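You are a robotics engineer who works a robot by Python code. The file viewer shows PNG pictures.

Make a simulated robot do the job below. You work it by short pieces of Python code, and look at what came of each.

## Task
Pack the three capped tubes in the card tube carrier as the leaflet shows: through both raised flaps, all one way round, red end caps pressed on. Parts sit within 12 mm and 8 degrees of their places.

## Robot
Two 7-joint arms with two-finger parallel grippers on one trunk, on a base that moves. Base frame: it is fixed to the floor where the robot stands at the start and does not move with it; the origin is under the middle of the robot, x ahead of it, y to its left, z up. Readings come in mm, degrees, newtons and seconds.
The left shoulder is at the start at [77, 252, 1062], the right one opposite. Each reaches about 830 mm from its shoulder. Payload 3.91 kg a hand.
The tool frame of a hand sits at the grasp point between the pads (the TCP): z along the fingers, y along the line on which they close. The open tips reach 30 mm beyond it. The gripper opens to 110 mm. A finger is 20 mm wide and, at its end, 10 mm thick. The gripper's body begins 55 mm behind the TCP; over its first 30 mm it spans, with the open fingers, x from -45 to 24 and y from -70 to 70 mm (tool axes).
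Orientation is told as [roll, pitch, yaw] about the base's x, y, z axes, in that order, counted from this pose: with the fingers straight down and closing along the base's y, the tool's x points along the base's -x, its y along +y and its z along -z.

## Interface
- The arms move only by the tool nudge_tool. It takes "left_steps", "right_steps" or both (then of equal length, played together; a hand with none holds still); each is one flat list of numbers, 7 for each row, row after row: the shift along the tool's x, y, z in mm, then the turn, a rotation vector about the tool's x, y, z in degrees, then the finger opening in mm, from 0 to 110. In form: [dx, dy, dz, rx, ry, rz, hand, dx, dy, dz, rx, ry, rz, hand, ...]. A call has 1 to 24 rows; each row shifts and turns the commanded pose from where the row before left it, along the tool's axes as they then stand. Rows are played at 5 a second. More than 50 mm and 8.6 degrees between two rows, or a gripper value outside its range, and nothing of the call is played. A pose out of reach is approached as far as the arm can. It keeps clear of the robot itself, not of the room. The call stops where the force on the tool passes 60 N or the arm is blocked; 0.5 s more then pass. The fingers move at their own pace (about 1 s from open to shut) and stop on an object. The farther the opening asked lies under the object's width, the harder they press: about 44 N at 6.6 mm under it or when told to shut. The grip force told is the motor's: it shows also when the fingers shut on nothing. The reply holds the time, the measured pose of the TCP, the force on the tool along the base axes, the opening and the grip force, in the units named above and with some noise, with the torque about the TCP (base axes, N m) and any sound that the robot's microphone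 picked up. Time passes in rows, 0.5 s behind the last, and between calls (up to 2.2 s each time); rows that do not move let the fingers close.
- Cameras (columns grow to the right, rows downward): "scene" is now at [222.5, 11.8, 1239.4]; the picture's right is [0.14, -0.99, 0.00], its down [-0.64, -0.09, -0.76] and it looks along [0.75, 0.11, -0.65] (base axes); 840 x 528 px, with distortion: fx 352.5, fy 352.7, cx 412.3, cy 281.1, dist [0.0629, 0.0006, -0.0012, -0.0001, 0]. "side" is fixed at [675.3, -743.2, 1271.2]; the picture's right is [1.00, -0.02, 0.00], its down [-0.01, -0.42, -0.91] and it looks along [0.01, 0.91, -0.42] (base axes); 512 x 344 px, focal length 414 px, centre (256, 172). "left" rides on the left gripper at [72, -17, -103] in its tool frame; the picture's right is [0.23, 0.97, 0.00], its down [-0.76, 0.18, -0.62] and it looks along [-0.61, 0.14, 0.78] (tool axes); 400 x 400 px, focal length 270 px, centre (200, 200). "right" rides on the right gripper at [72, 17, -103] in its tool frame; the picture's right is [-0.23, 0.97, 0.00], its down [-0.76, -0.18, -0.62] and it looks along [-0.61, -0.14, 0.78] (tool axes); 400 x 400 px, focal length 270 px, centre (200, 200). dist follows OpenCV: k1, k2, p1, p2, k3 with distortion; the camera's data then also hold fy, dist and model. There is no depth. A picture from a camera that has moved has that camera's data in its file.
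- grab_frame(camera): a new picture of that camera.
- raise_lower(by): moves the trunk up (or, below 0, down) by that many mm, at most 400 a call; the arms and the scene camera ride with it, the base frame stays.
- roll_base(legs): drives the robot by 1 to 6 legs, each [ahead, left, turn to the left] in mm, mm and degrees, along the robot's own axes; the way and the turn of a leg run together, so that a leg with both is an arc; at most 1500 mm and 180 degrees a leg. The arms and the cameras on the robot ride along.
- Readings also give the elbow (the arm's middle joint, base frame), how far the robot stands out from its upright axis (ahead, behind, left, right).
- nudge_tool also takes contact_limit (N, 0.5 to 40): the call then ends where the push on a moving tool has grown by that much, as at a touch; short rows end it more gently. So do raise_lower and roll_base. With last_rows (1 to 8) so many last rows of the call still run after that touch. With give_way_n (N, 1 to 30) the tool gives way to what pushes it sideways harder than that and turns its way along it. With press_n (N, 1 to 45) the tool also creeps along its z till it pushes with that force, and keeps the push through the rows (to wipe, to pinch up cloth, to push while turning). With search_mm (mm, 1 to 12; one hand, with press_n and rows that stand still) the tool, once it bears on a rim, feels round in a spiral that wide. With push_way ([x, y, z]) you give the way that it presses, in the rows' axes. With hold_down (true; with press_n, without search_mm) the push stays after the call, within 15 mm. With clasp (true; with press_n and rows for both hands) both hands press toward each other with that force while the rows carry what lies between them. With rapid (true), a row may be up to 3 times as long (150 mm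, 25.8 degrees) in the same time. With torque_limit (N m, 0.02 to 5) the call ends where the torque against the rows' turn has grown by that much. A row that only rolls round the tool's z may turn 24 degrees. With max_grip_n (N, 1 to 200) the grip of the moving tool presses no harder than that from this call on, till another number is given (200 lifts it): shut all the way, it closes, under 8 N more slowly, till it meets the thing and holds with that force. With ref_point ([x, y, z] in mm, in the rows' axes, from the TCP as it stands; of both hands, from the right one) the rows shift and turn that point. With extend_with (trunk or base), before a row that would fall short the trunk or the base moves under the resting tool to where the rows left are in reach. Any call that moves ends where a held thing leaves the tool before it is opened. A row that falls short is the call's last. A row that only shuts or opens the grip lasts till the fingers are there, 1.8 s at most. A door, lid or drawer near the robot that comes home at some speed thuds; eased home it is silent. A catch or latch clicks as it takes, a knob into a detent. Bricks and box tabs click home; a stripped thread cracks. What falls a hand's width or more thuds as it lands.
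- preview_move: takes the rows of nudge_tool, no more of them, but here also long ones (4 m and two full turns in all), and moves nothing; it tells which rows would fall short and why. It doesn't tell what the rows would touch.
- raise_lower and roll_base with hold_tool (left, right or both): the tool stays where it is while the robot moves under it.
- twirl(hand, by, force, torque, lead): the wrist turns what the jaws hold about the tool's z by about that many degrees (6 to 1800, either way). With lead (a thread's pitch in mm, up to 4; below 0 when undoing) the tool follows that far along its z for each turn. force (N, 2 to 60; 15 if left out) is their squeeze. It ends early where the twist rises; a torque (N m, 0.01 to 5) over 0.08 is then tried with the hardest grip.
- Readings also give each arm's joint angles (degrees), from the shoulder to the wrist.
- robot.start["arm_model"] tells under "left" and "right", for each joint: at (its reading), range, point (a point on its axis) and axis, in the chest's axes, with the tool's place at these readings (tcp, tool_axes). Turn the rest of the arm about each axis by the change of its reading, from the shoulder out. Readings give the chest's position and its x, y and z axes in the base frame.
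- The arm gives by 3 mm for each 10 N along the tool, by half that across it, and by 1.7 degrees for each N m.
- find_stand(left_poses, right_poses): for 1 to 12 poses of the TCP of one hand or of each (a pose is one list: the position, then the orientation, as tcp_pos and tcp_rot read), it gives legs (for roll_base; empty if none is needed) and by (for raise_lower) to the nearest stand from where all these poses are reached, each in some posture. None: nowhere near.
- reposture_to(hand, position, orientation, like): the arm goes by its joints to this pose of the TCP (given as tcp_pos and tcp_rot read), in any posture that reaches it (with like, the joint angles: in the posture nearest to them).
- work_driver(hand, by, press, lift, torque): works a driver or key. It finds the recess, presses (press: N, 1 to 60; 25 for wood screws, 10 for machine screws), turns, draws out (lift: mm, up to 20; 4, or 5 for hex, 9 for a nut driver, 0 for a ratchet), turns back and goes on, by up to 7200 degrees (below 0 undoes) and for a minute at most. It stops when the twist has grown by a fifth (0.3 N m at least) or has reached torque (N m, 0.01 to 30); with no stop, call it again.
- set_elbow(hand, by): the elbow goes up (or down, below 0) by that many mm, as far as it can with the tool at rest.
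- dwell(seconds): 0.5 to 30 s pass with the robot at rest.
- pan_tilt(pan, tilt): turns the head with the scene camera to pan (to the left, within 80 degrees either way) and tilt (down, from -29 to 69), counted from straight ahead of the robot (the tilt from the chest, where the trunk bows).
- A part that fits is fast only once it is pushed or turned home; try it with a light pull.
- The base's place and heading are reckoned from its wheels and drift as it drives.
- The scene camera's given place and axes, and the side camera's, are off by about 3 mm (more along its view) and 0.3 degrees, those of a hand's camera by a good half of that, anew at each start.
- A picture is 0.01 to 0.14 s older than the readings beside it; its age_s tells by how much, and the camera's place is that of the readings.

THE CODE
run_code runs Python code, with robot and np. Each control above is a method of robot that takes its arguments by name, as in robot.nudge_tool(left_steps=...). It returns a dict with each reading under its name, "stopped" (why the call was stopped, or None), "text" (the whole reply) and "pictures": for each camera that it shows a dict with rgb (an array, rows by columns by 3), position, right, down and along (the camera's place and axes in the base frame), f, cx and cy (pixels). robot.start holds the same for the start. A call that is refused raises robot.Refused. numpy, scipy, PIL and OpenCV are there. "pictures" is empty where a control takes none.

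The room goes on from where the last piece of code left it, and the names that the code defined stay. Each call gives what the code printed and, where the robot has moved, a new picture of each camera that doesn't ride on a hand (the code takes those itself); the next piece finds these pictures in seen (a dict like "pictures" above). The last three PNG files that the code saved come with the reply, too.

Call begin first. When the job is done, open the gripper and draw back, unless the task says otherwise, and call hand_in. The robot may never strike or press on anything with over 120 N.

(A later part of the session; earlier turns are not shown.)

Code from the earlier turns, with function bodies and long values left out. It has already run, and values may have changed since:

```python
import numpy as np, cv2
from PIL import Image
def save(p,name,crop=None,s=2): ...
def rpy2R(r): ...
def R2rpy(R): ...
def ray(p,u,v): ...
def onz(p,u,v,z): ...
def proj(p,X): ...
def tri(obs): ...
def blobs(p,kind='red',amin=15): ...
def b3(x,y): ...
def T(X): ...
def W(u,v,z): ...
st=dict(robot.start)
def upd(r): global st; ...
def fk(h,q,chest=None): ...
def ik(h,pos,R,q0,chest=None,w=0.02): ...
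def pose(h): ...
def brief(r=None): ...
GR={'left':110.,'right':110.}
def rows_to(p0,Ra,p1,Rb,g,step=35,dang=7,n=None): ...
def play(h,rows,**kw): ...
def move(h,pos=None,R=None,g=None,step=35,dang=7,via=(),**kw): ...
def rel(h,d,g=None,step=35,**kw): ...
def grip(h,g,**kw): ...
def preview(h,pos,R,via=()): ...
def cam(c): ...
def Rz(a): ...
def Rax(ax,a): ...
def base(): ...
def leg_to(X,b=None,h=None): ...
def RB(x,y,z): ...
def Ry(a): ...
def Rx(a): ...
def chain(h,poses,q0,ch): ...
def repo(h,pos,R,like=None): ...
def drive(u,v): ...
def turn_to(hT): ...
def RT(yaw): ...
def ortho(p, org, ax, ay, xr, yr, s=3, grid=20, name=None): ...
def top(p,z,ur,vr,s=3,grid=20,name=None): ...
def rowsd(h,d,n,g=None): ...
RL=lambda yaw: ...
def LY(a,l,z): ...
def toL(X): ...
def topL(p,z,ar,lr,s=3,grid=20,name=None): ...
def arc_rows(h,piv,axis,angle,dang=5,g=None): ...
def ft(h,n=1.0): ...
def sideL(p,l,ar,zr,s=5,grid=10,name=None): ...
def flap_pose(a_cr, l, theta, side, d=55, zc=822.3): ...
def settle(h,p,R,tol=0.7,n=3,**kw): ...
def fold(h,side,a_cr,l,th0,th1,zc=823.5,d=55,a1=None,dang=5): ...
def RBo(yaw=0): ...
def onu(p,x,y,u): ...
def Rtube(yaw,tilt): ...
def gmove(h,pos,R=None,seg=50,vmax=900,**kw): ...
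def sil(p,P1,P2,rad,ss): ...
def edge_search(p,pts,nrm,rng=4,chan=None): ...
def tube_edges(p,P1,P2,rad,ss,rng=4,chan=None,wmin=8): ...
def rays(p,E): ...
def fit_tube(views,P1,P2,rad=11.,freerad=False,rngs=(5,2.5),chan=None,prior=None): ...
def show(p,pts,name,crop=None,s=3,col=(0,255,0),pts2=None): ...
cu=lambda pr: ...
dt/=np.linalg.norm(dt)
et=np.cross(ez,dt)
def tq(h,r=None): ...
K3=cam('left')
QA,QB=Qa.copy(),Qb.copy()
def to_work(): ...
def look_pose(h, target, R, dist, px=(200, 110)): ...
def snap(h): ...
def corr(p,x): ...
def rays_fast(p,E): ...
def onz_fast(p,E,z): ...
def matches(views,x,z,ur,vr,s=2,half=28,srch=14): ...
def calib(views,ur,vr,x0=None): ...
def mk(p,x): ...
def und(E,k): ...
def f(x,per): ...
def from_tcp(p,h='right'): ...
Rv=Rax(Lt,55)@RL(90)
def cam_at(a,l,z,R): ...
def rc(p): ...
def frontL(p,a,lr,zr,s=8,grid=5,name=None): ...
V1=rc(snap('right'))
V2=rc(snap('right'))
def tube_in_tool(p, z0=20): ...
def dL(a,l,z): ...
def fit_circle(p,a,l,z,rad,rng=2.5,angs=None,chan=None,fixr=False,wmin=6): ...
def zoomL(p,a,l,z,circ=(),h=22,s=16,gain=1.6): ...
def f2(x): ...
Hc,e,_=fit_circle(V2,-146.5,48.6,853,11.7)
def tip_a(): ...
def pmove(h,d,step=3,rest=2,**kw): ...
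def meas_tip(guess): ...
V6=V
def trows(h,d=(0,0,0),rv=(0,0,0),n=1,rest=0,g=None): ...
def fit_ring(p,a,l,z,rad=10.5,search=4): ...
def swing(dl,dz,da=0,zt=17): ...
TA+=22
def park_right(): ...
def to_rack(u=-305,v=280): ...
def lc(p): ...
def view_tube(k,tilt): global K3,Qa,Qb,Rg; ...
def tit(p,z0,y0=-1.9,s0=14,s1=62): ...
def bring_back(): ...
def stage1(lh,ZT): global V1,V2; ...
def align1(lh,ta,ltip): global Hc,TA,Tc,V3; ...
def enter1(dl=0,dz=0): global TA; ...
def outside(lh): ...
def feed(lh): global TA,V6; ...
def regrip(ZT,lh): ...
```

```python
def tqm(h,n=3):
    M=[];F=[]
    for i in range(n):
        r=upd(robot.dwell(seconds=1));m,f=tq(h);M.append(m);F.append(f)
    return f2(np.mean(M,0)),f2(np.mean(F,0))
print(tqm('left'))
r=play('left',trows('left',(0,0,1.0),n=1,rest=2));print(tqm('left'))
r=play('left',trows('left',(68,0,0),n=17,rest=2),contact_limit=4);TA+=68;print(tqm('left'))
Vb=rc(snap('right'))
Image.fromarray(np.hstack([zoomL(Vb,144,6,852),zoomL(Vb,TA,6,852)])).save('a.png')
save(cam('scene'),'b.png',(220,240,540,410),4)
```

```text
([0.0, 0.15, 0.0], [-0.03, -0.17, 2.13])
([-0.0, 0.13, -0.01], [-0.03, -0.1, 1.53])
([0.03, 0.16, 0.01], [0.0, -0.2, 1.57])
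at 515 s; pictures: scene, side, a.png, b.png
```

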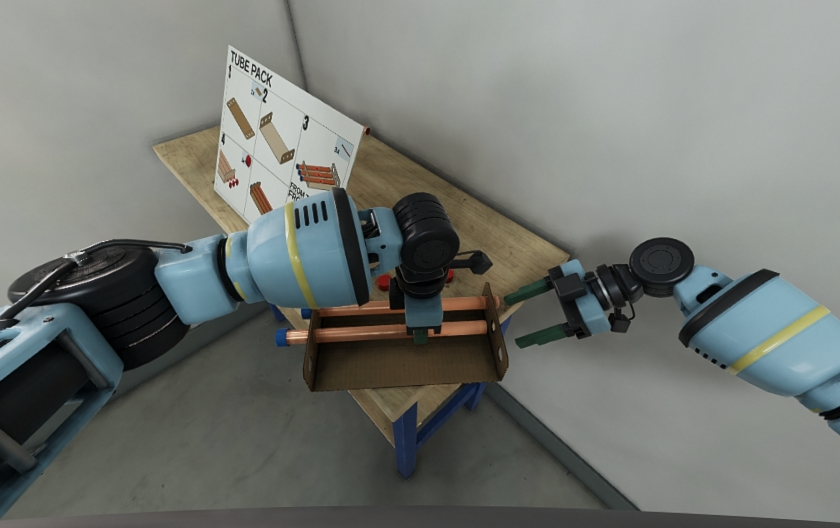

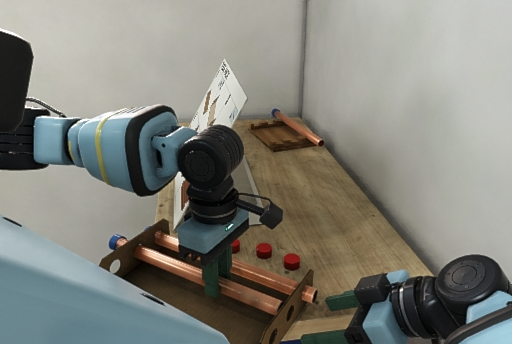

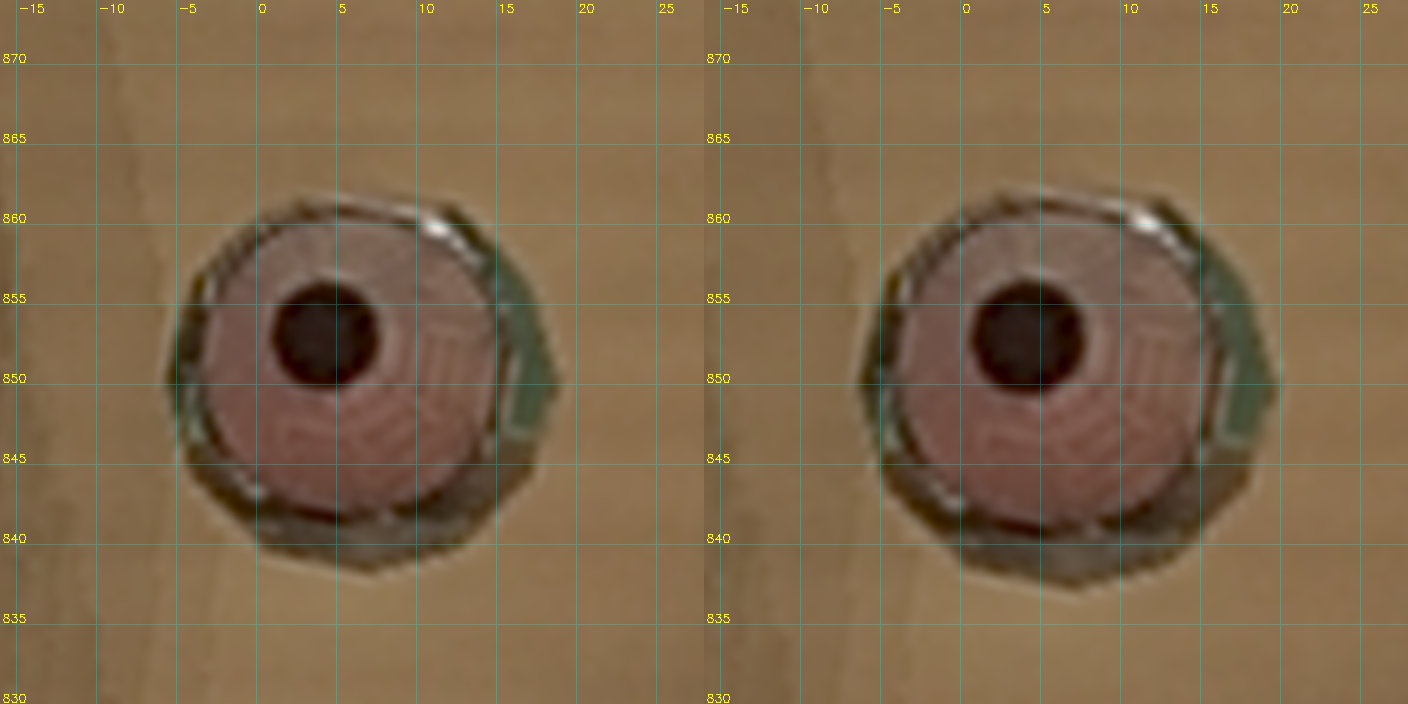

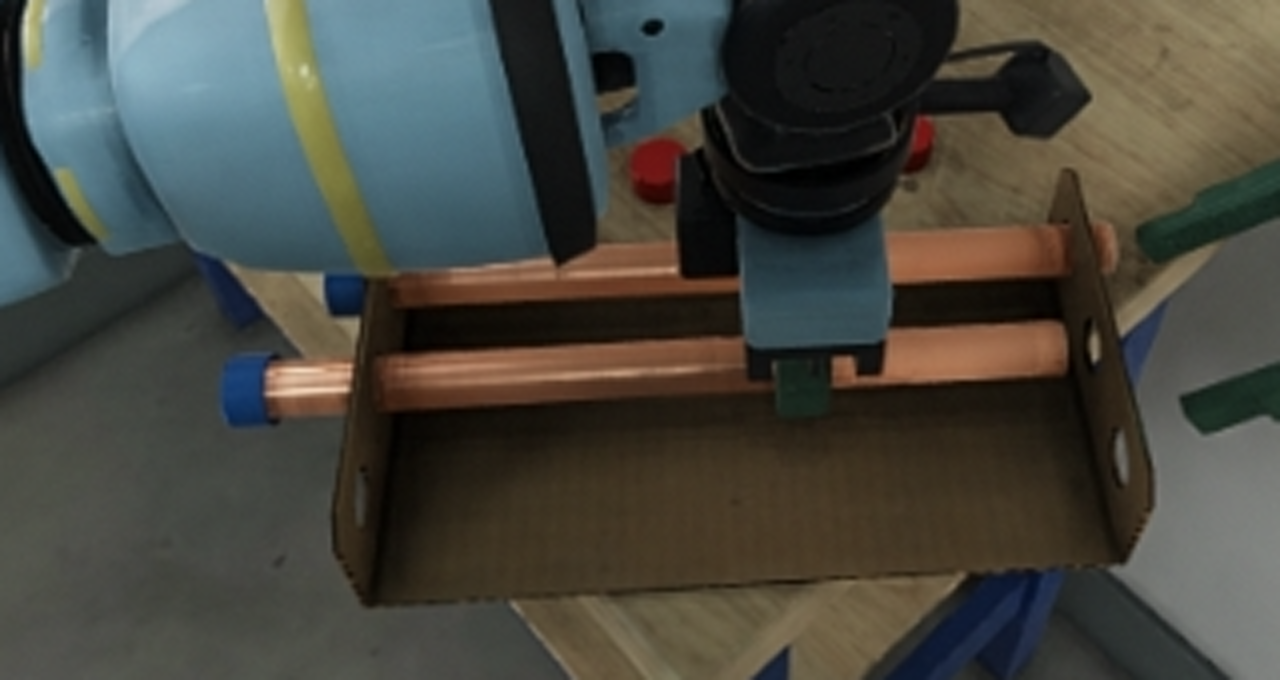

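```python
r=swing(0.9,-0.7,5,zt=18);TA+=5
Vb=rc(snap('right'))
r=play('left',trows('left',(10,0,0),n=8,rest=2));TA+=10
Vc=rc(snap('right'))
Image.fromarray(np.hstack([zoomL(V,144,6,852,h=34,s=10) for V in (Vb,Vc)])).save('a.png');print(tq('left'))
save(cam('scene'),'b.png',(220,240,540,410),4)
```

```text
([-0.02, 0.16, 0.04], [-0.1, -1.1, 1.5])
at 519 s; pictures: scene, side, a.png, b.png
```

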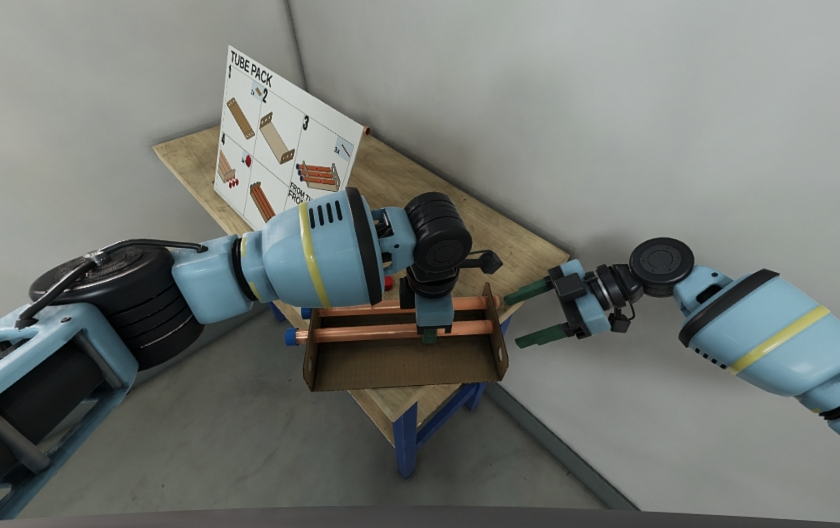

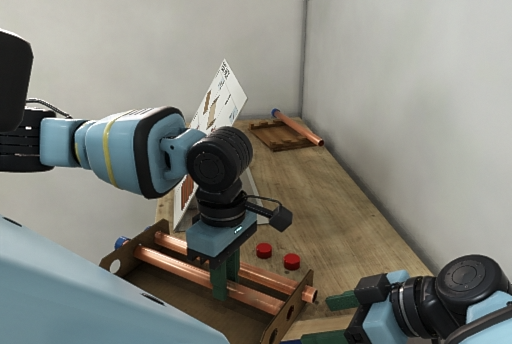

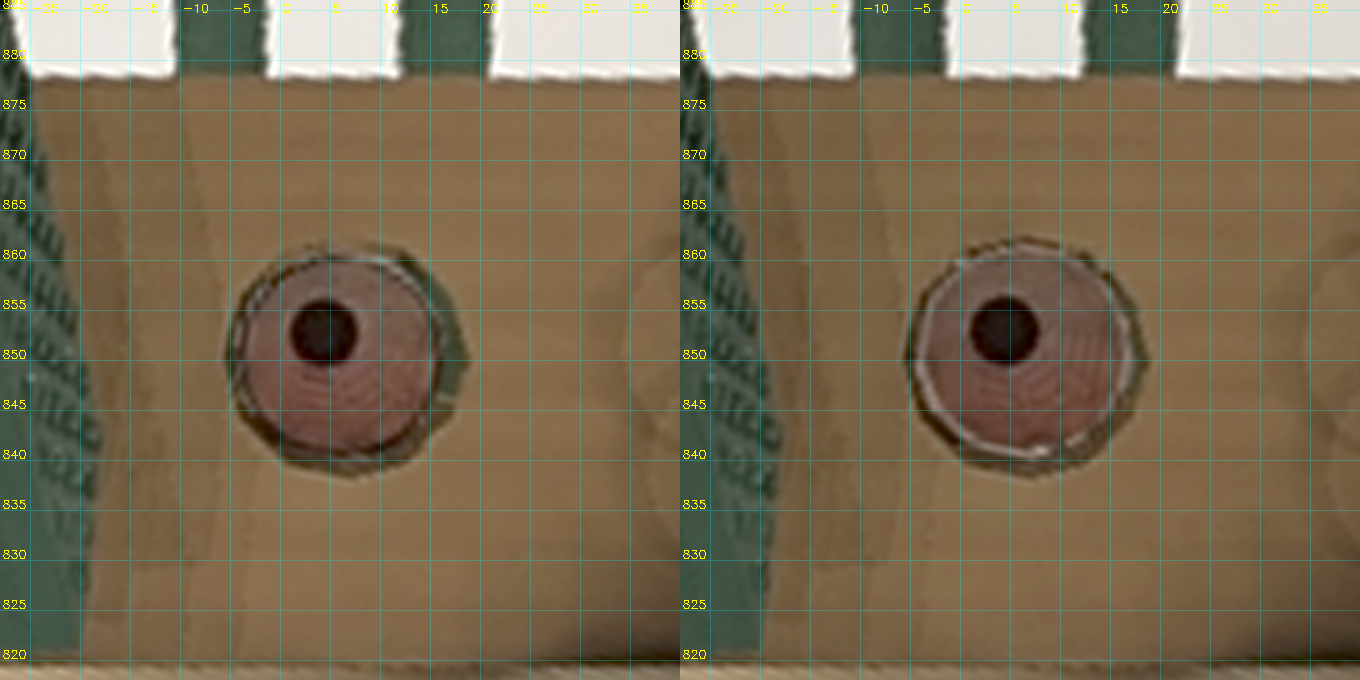

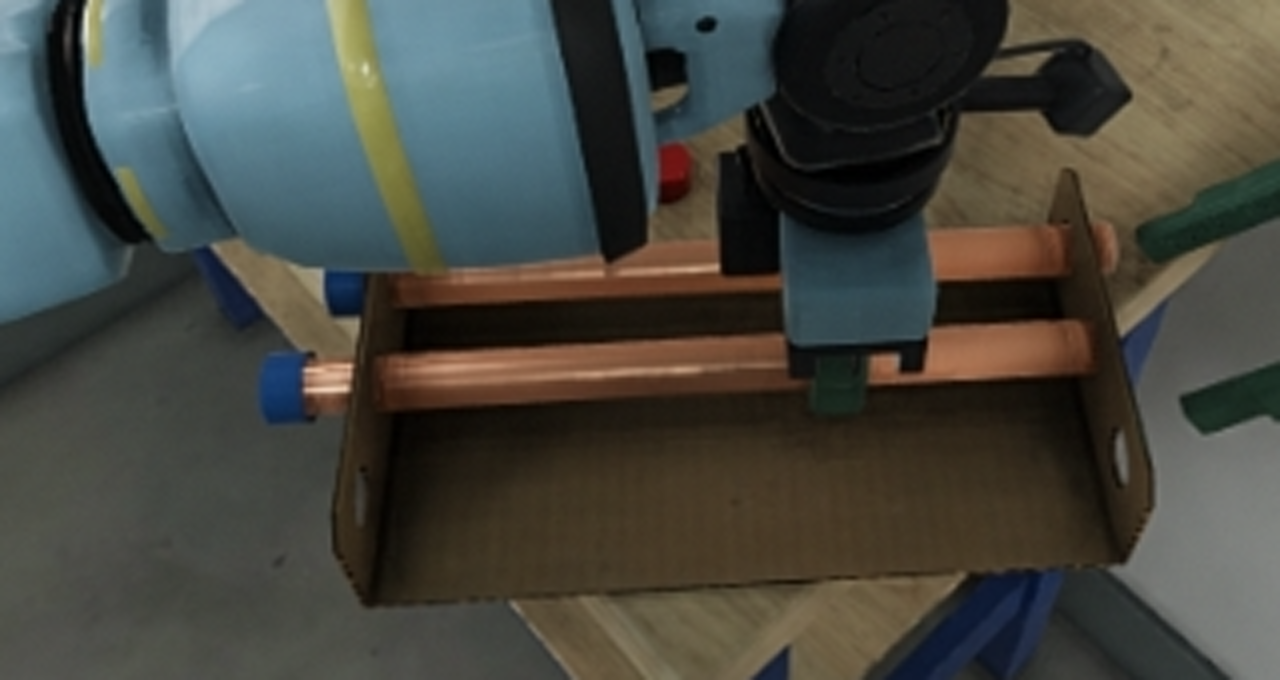

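```python
def finish(d):
    r=play('left',trows('left',(d,0,0),n=9,rest=2),contact_limit=5);print(tq('left'))
    r=play('left',trows('left',(0,0,1.0),n=1,rest=1))
    GR['left']=27;r=play('left',trows('left',rest=3));GR['left']=33;r=play('left',trows('left',rest=2))
    r=play('left',trows('left',(0,0,-60),n=4,rest=1))
    Vc=rc(snap('right'));frontL(Vc,144,(-90,100),(810,900),6,name='a.png')
    r=move('left',LY(-230,-80,1030),RL(70),via=[(LY(0,-10,990),RL(90))])
    S=cam('scene');save(S,'b.png',(220,240,540,410),4);topL(S,851,(-200,200),(-90,100),3,10,'c.png')
finish(21)
```

```text
([0.03, 0.14, 0.02], [-0.2, 0.8, 2.4])
at 528 s; pictures: scene, side, a.png, b.png, c.png
```

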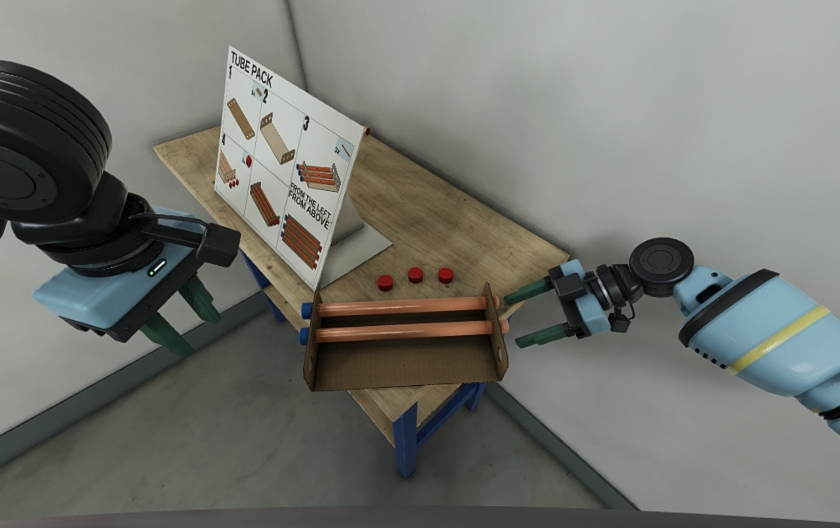

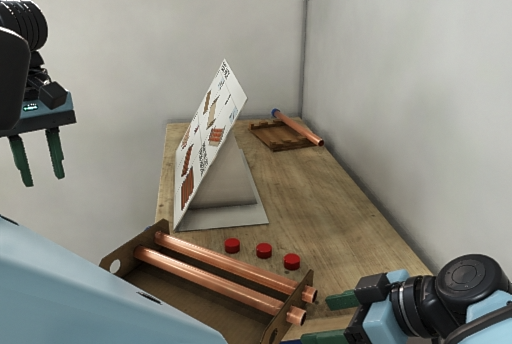

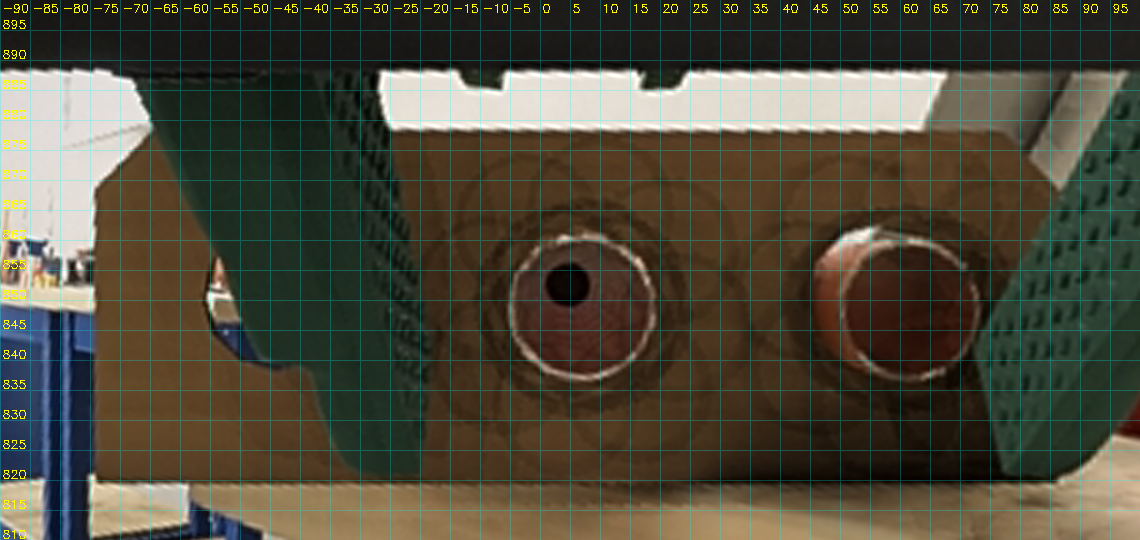

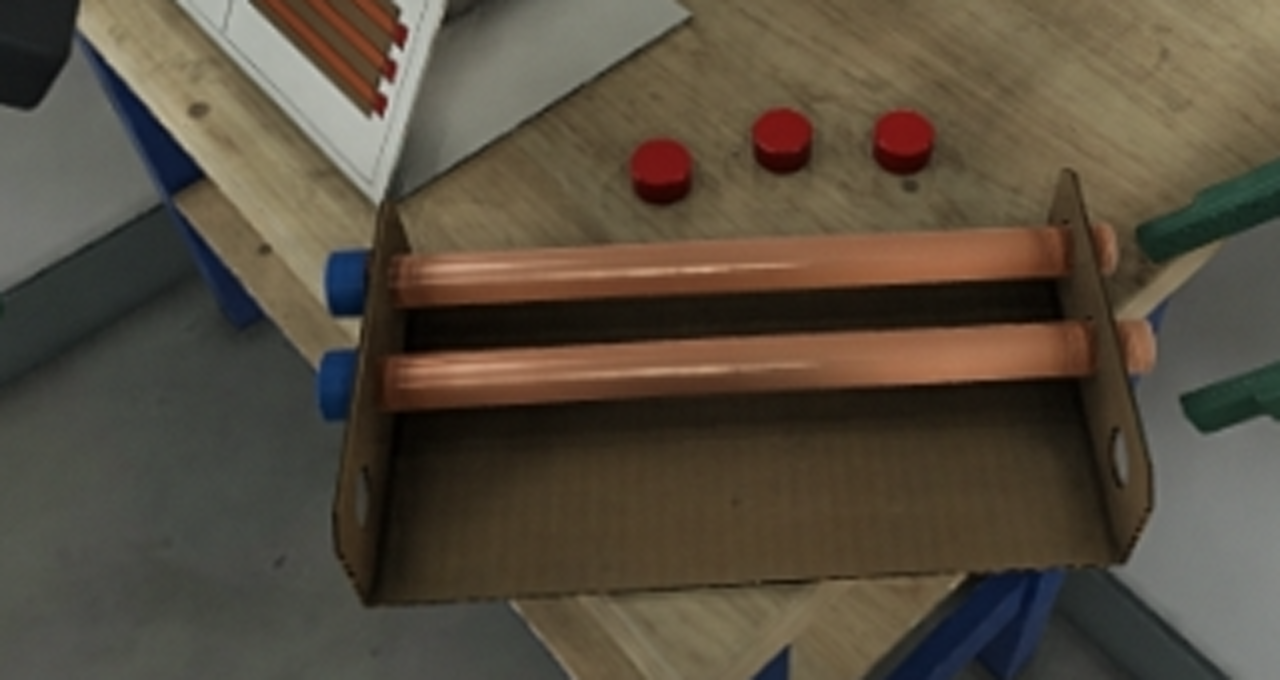

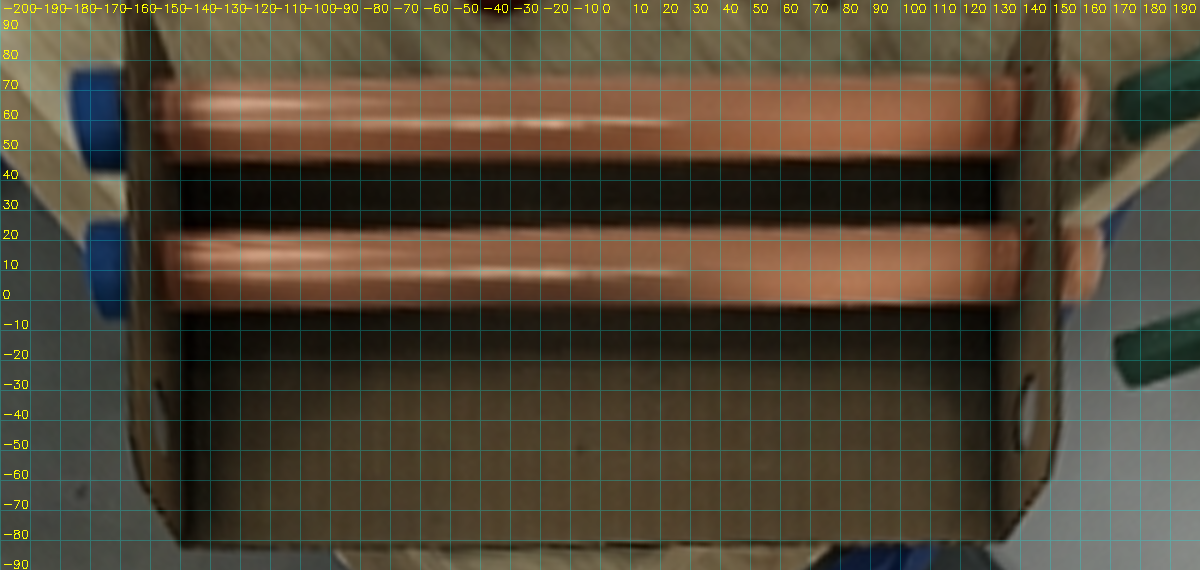

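```python
park_right();print(to_rack(-295,285));r=upd(robot.pan_tilt(pan=25,tilt=38));brief()
q=np.array(st['left_joint angles'])
Rg=Rtube(102,30);G=QA+100*et+dt*75;G[2]=852
for p in (W(200,800,1160),G-77*Rg[:,2],G-20*Rg[:,2]):
    q,e=ik('left',p,Rg,q);pts=fk('left',q)[2];print(q.round(),round(e,1),T(p),T(pts[3]),T(pts[5]))
```

```text
base T [-291.2 -302.5    0. ] head 47.5 None
base T [-296.5 -301.4    0. ] head -0.2999999999999998 None
base T [-358.8 -124.5    0. ] head -1.0 None
base T [-384.8  199.8    0. ] head -1.0999999999999996 None
base T [-300.1  280.3    0. ] head -0.7999999999999998 None
True
t 549.5 stopped None base [184.7, -61.5, 7.2]
  left pos [511.9, 324.0, 1167.1] T [  77.8  616.7 1167.1] rot [-22.3, 0.4, 97.3] F [0.0, 0.4, 0.9] w 49.8 0.1 q [ 119   77  -58  133   98 -104  146] elb [-135.8  853.2 1198.4]
  right pos [560.9, -283.2, 1030.0] T [  41.8    8.6 1030. ] rot [0.0, -0.2, 7.3] F [0.2, -0.6, 0.1] w 49.9 0.0 q [ 102   65  -66  137   96 -102   71] elb [ -87.  -263.9 1151.3]
[113.  81. -63. 102.  79. -91. 120.] 0.0 [ 200.  800. 1160.] [-157.6  857.3 1185.8] [ 107.1  780.2 1324.6]
[ 93.  57. -71.  61.  71. -57. 108.] 0.0 [358.2 830.  918.7] [ -41.9  795.9 1110.5] [ 265.3  810.1 1083.3]
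[ 91.  47. -71.  42.  74. -51.  98.] 0.0 [386.1 835.9 869.3] [  -4.7  756.3 1088.5] [ 293.2  816.1 1033.9]
at 550 s; pictures: scene, side
```

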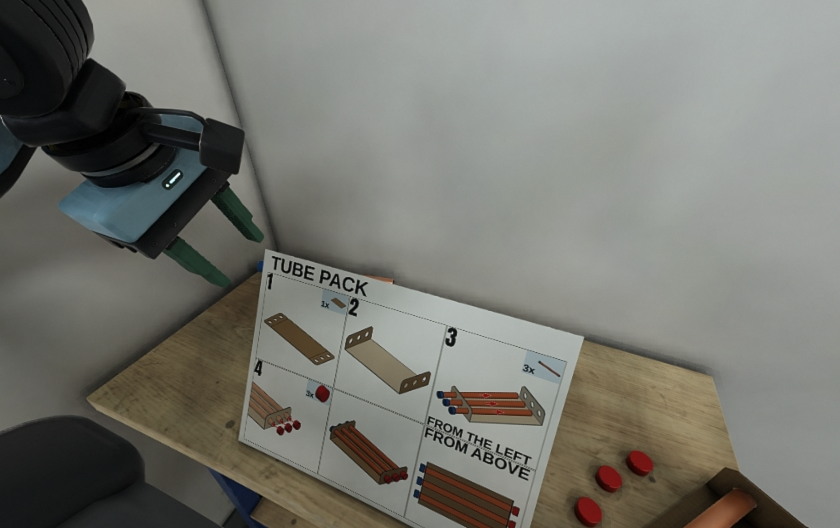

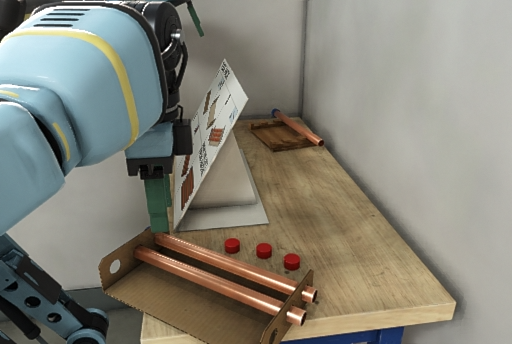

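```python
view_tube(2,30);tit(K3,75)
```

```text
t 559.2 stopped None base [184.7, -61.5, 7.2]
  left pos [762.9, 564.5, 916.9] T [359.8 819.9 916.9] rot [-30.0, -0.1, 110.0] F [-0.2, 0.4, -0.3] w 38.0 0.0 q [ 93  57 -69  63  68 -59 110] elb [ -40.5  793.4 1100. ]
  right pos [560.9, -283.1, 1030.1] T [  41.8    8.7 1030.1] rot [0.0, -0.2, 7.3] F [-0.7, 0.1, -0.4] w 49.9 0.1 q [ 103   65  -65  137   97 -103   71] elb [ -85.6 -263.1 1147.9]
[371.4 909.5 850. ] [399.5 784.9 850.1] 0.1409765169910031
tube in tool: y 4.6 3.8 z 71.2 71.2 res 0.03
at 560 s; pictures: scene, side, a.png, b.png
```

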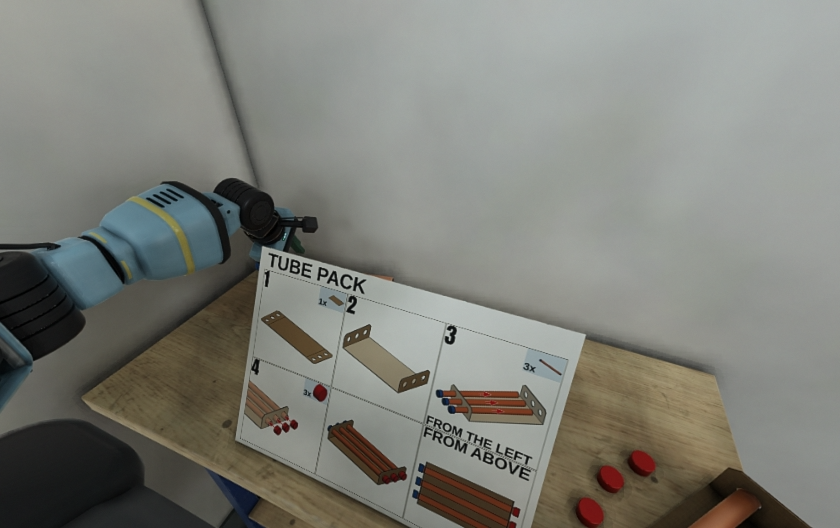

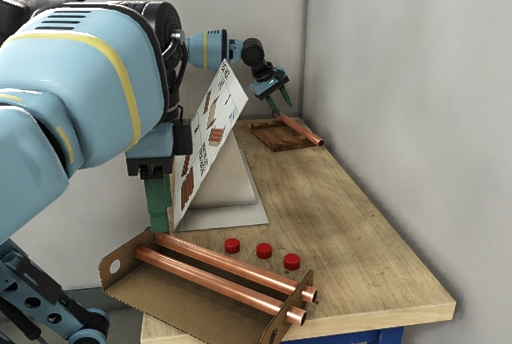

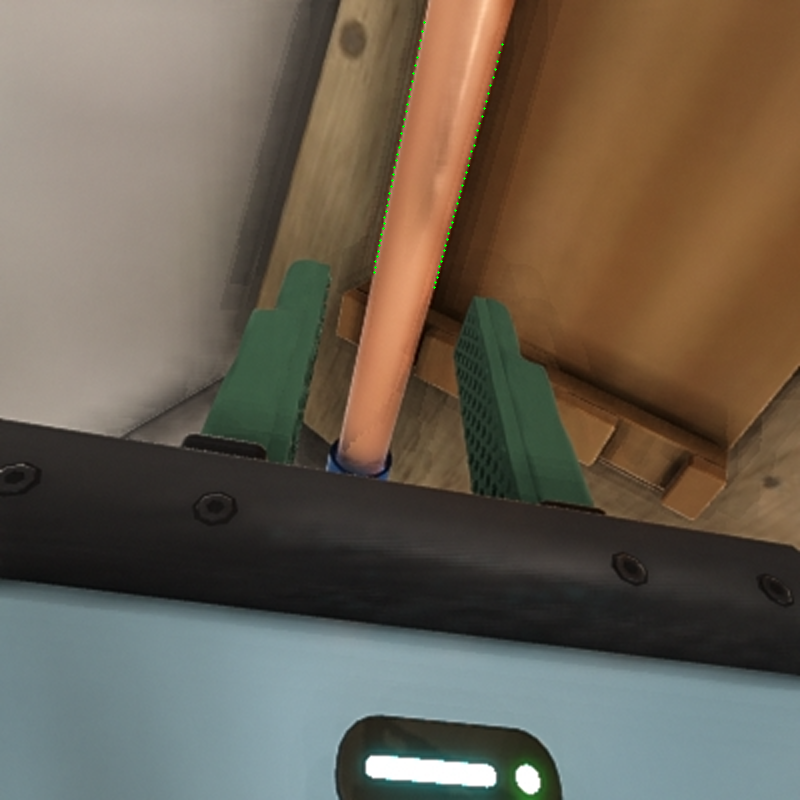

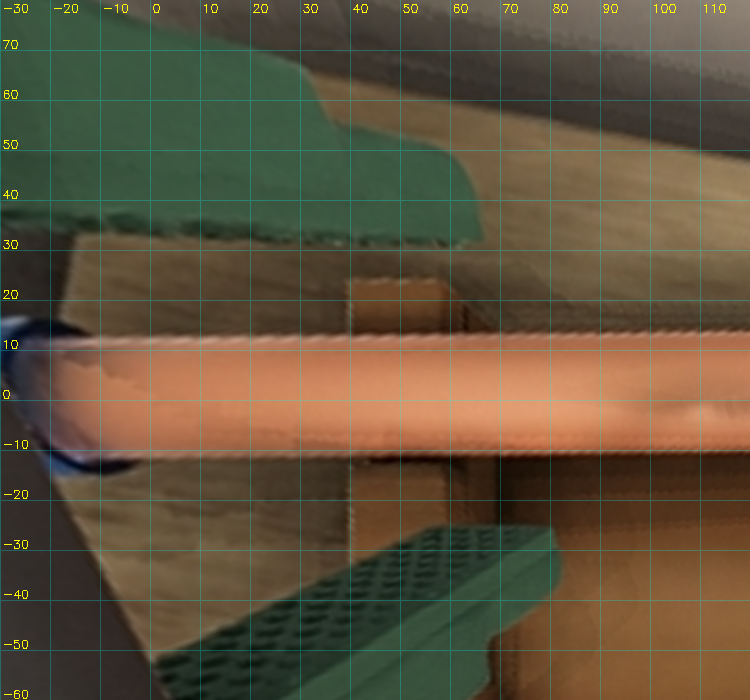

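```python
r=play('left',trows('left',(-7,4.6,28),(0,0,-0.6),n=6,rest=1),contact_limit=4)
K=snap('left');y0,y1,z=tit(K,43);save(K,'c.png')
if abs(y0)<2.5 and 38<z<48 and not r['stopped']:
    r=play('left',trows('left',(0,y0,z-21),n=6,rest=1),contact_limit=4);print(tq('left'),T(pose('left')[0]))
    if not r['stopped']:
        r=grip('left',0,max_grip_n=200);print(tq('left'),st['left_grip_width'])
        r=pmove('left',[0,0,8],step=2);print(tq('left'))
        r=pmove('left',[0,0,25],step=4);r=upd(robot.dwell(seconds=1));print(tq('left'))
        K4=cam('left');tit(K4,20);save(K4,'a.png');save(cam('side'),'b.png',(200,60,360,180),6)
```

```text
tube in tool: y -0.8 -1.0 z 44.7 44.7 res 0.02
([0.0, -0.03, 0.01], [0.5, -0.8, -0.8]) [377.5 832.1 869.3]
([0.01, 0.0, -0.02], [-0.5, -0.7, -0.2]) 21.0
([-0.05, -0.06, 0.02], [-0.8, 1.1, 1.8])
([-0.02, -0.06, 0.06], [0.5, -0.1, 0.7])
tube in tool: y 0.0 -0.1 z 22.0 22.0 res 0.04
at 568 s; pictures: scene, side, c.png, a.png, b.png
```

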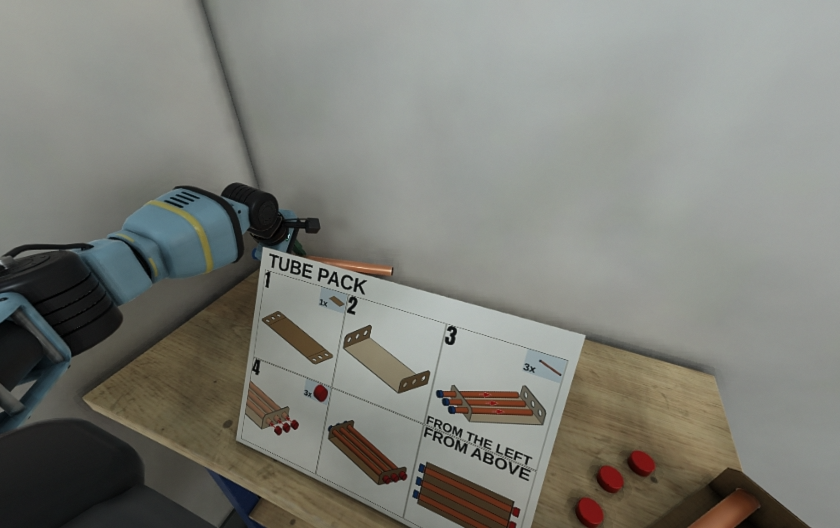

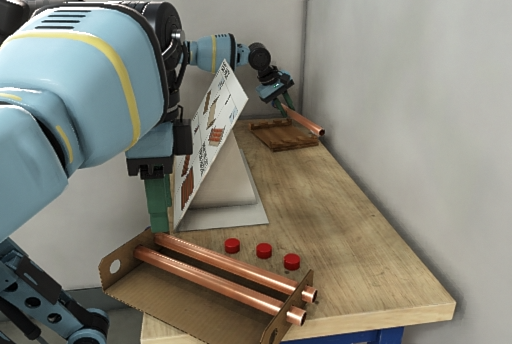

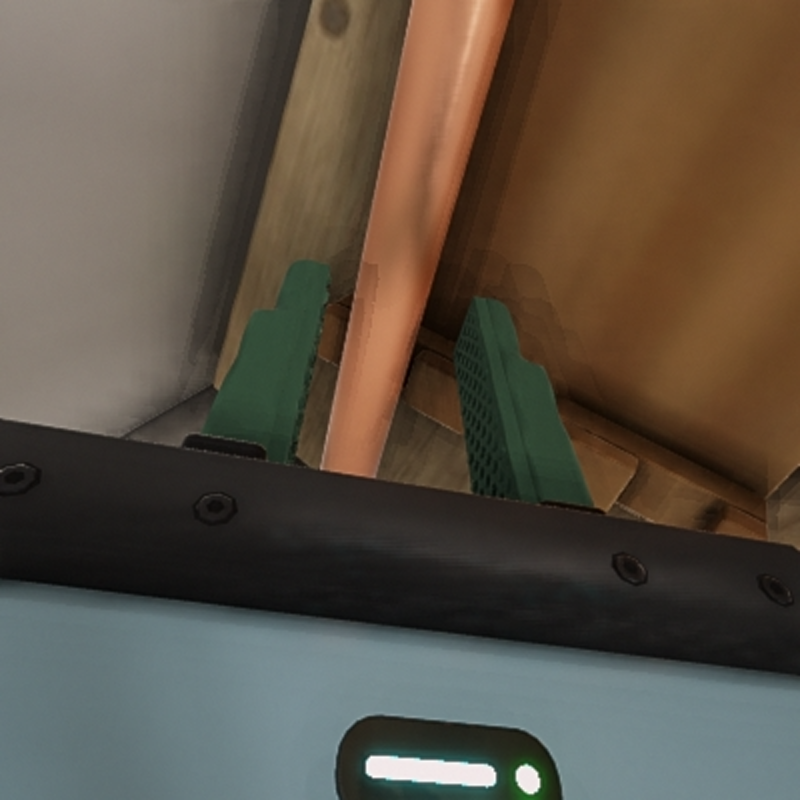

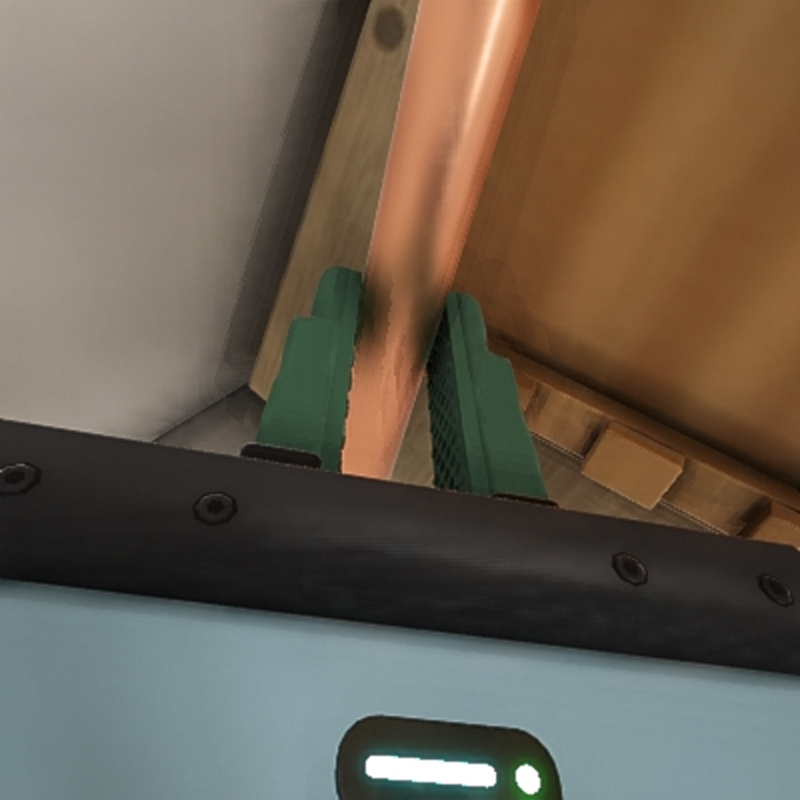

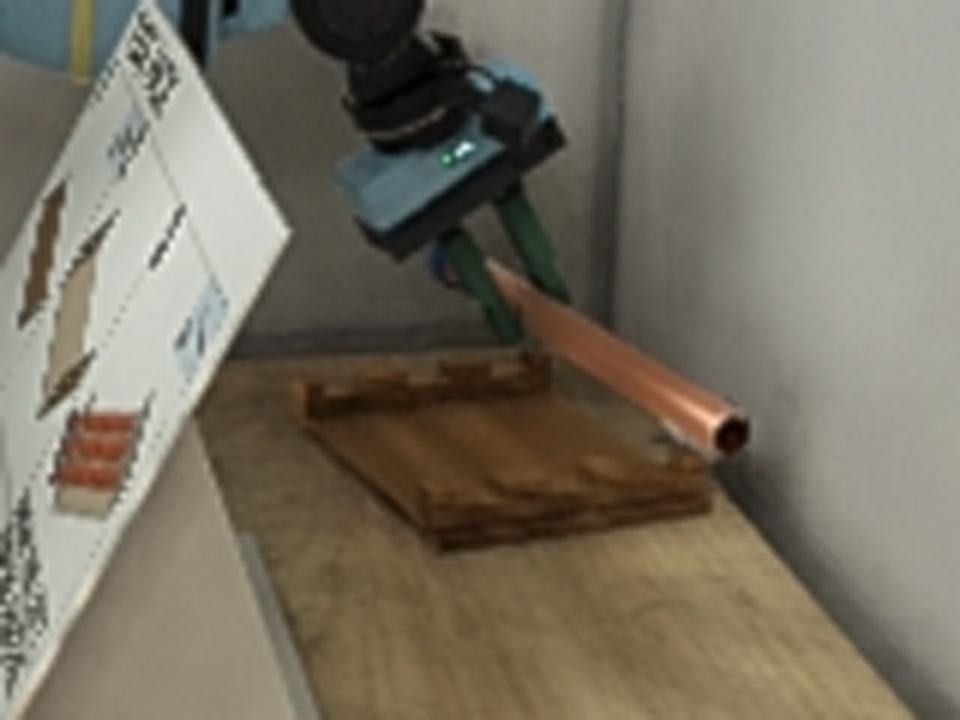

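```python
print(bring_back());brief();tit(cam('left'),21)
S=cam('scene');topL(S,851,(-200,200),(-90,100),3,10,'c.png');
```

```text
base T [-388.5  200.3    0. ] head -0.9000000000000004 None
base T [-357.6 -116.3    0. ] head -0.7999999999999998 None
base T [-291.2 -295.5    0. ] head -1.5 None
base T [-297.1 -294.3    0. ] head 48.8 None
base T [-216.5 -290.5    0. ] head 49.2 None
True
t 592.5 stopped None base [346.9, -615.3, 57.2]
  left pos [239.6, -118.0, 1164.5] T [-253.4  216.9 1164.5] rot [-21.8, 0.1, 149.6] F [0.0, 0.1, -2.1] w 21.0 43.9 q [ 114   81  -52  133   99 -105  145] elb [-568.2  181.1 1187.8]
  right pos [760.9, -475.5, 1029.2] T [ 213.1 -209.7 1029.2] rot [0.0, -0.2, 57.0] F [0.0, 0.5, 0.7] w 49.9 0.1 q [ 102   65  -66  137   96 -102   71] elb [ 337.7 -481.3 1149.2]
tube in tool: y -0.0 -0.2 z 21.5 21.5 res 0.03
at 593 s; pictures: scene, side, c.png
```

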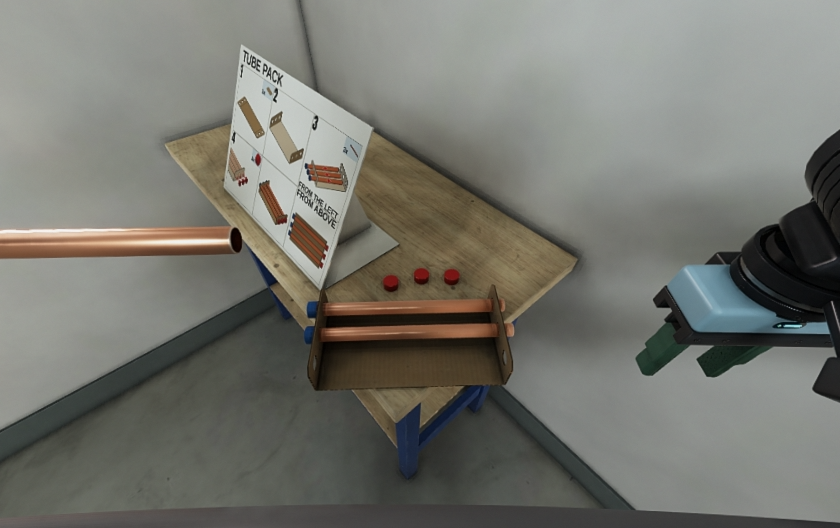

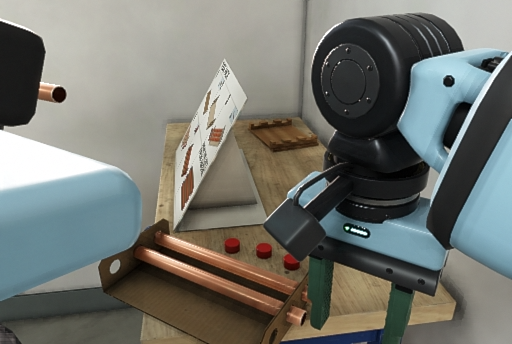

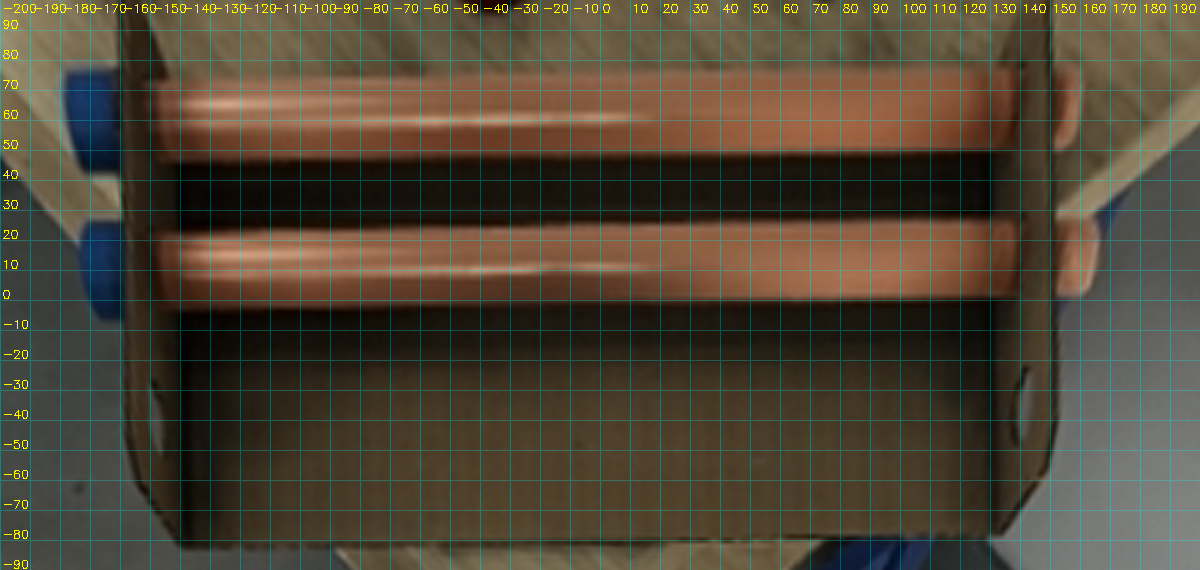

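```python
def stage1(lh,ZT,yaw=90.5):
    global V1,V2
    Rl=RL(yaw)
    r=move('left',LY(-425,lh-4,890+ZT),Rl,via=[(LY(-425,-50,1000),Rl)],step=25)
    pv=cam_at(35,lh-3,903,Rv)
    r=move('right',pv+[0,0,45],Rv,g=50,via=[(LY(150,-20,1000),RL(0)),(LY(50,-20,990),RL(90))])
    V1=rc(snap('right'))
    r=move('right',pv,Rv,step=15,contact_limit=4);V2=rc(snap('right'));print(toL(V1['position']),toL(V2['position']),toL(pose('left')[0]),st['left_tcp_rot'])
    a=frontL(V1,-147,(lh-55,lh+55),(815,925),6);b=frontL(V2,-147,(lh-55,lh+55),(815,925),6);Image.fromarray(np.hstack([a,b])).save('a.png')
    a=frontL(V1,-198,(lh-25,lh+25),(870,920),10);b=frontL(V2,-198,(lh-25,lh+25),(870,920),10);Image.fromarray(np.hstack([a,b])).save('b.png')
    topL(cam('scene'),890,(-560,-140),(lh-50,lh+50),3,10,'c.png')
stage1(-48,21.6,91.2)
```

```text
[ 33.3 -49.6 949.6] [ 33.2 -51.2 904.7] [-427.4  -54.   912.1] [0.2, 0.2, 149.4]
at 605 s; pictures: scene, side, a.png, b.png, c.png
```

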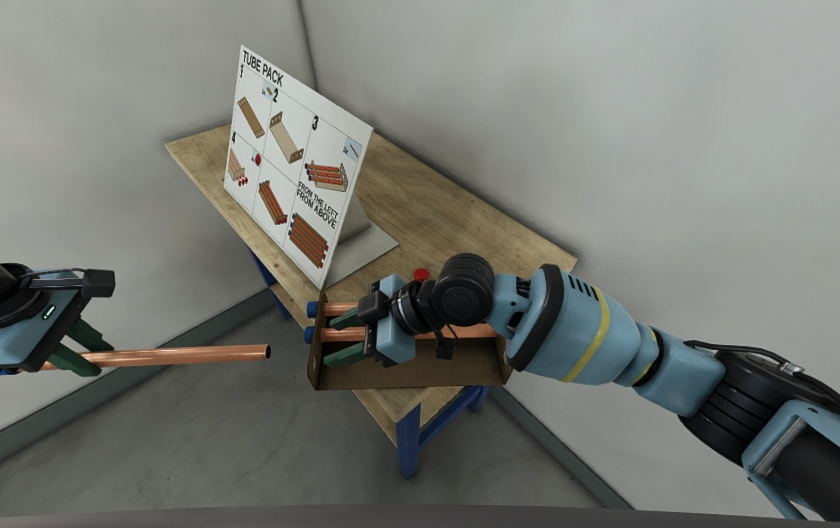

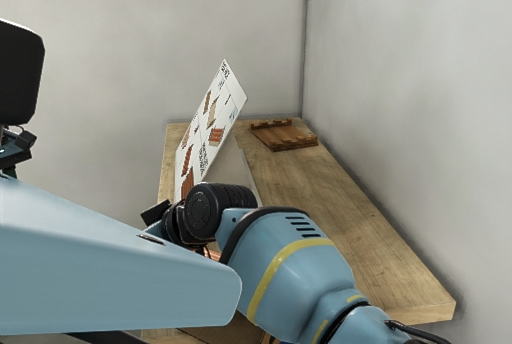

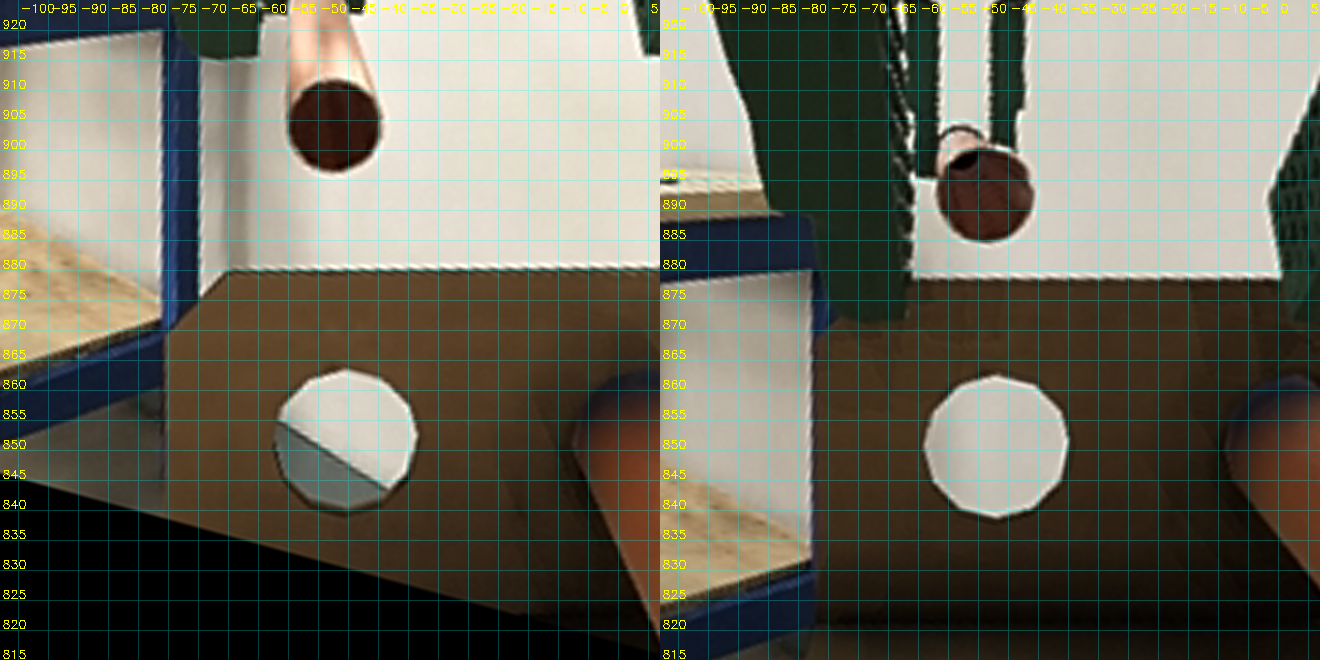

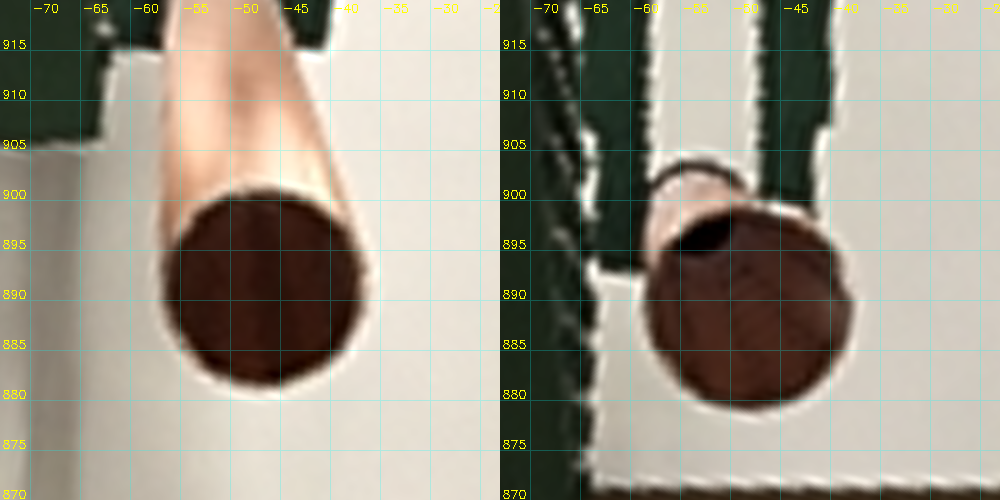

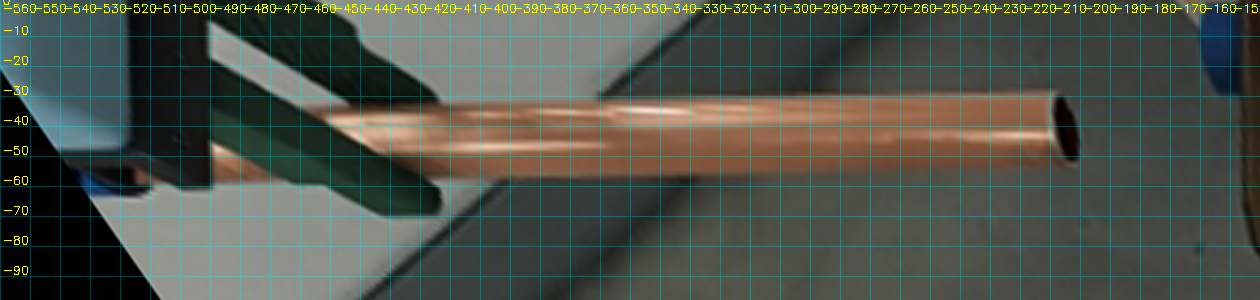

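```python
align1(-47,-200.5,-48.2)
```

```text
hole [-46.99, 850.83, 11.73] 0.13
tip [-48.16, 888.98, 10.3] 0.09
TA -158.0 [-46.51, 850.41] res 0.10 err [-0.49, 0.41]
TA -154.0 [-46.57, 850.16] res 0.08 err [-0.43, 0.67]
TA -152.0 [-47.36, 851.15] res 0.09 err [0.37, -0.32]
TA -151.0 [-47.37, 850.5] res 0.09 err [0.37, 0.32]
at 613 s; pictures: scene, side, a.png, b.png
```

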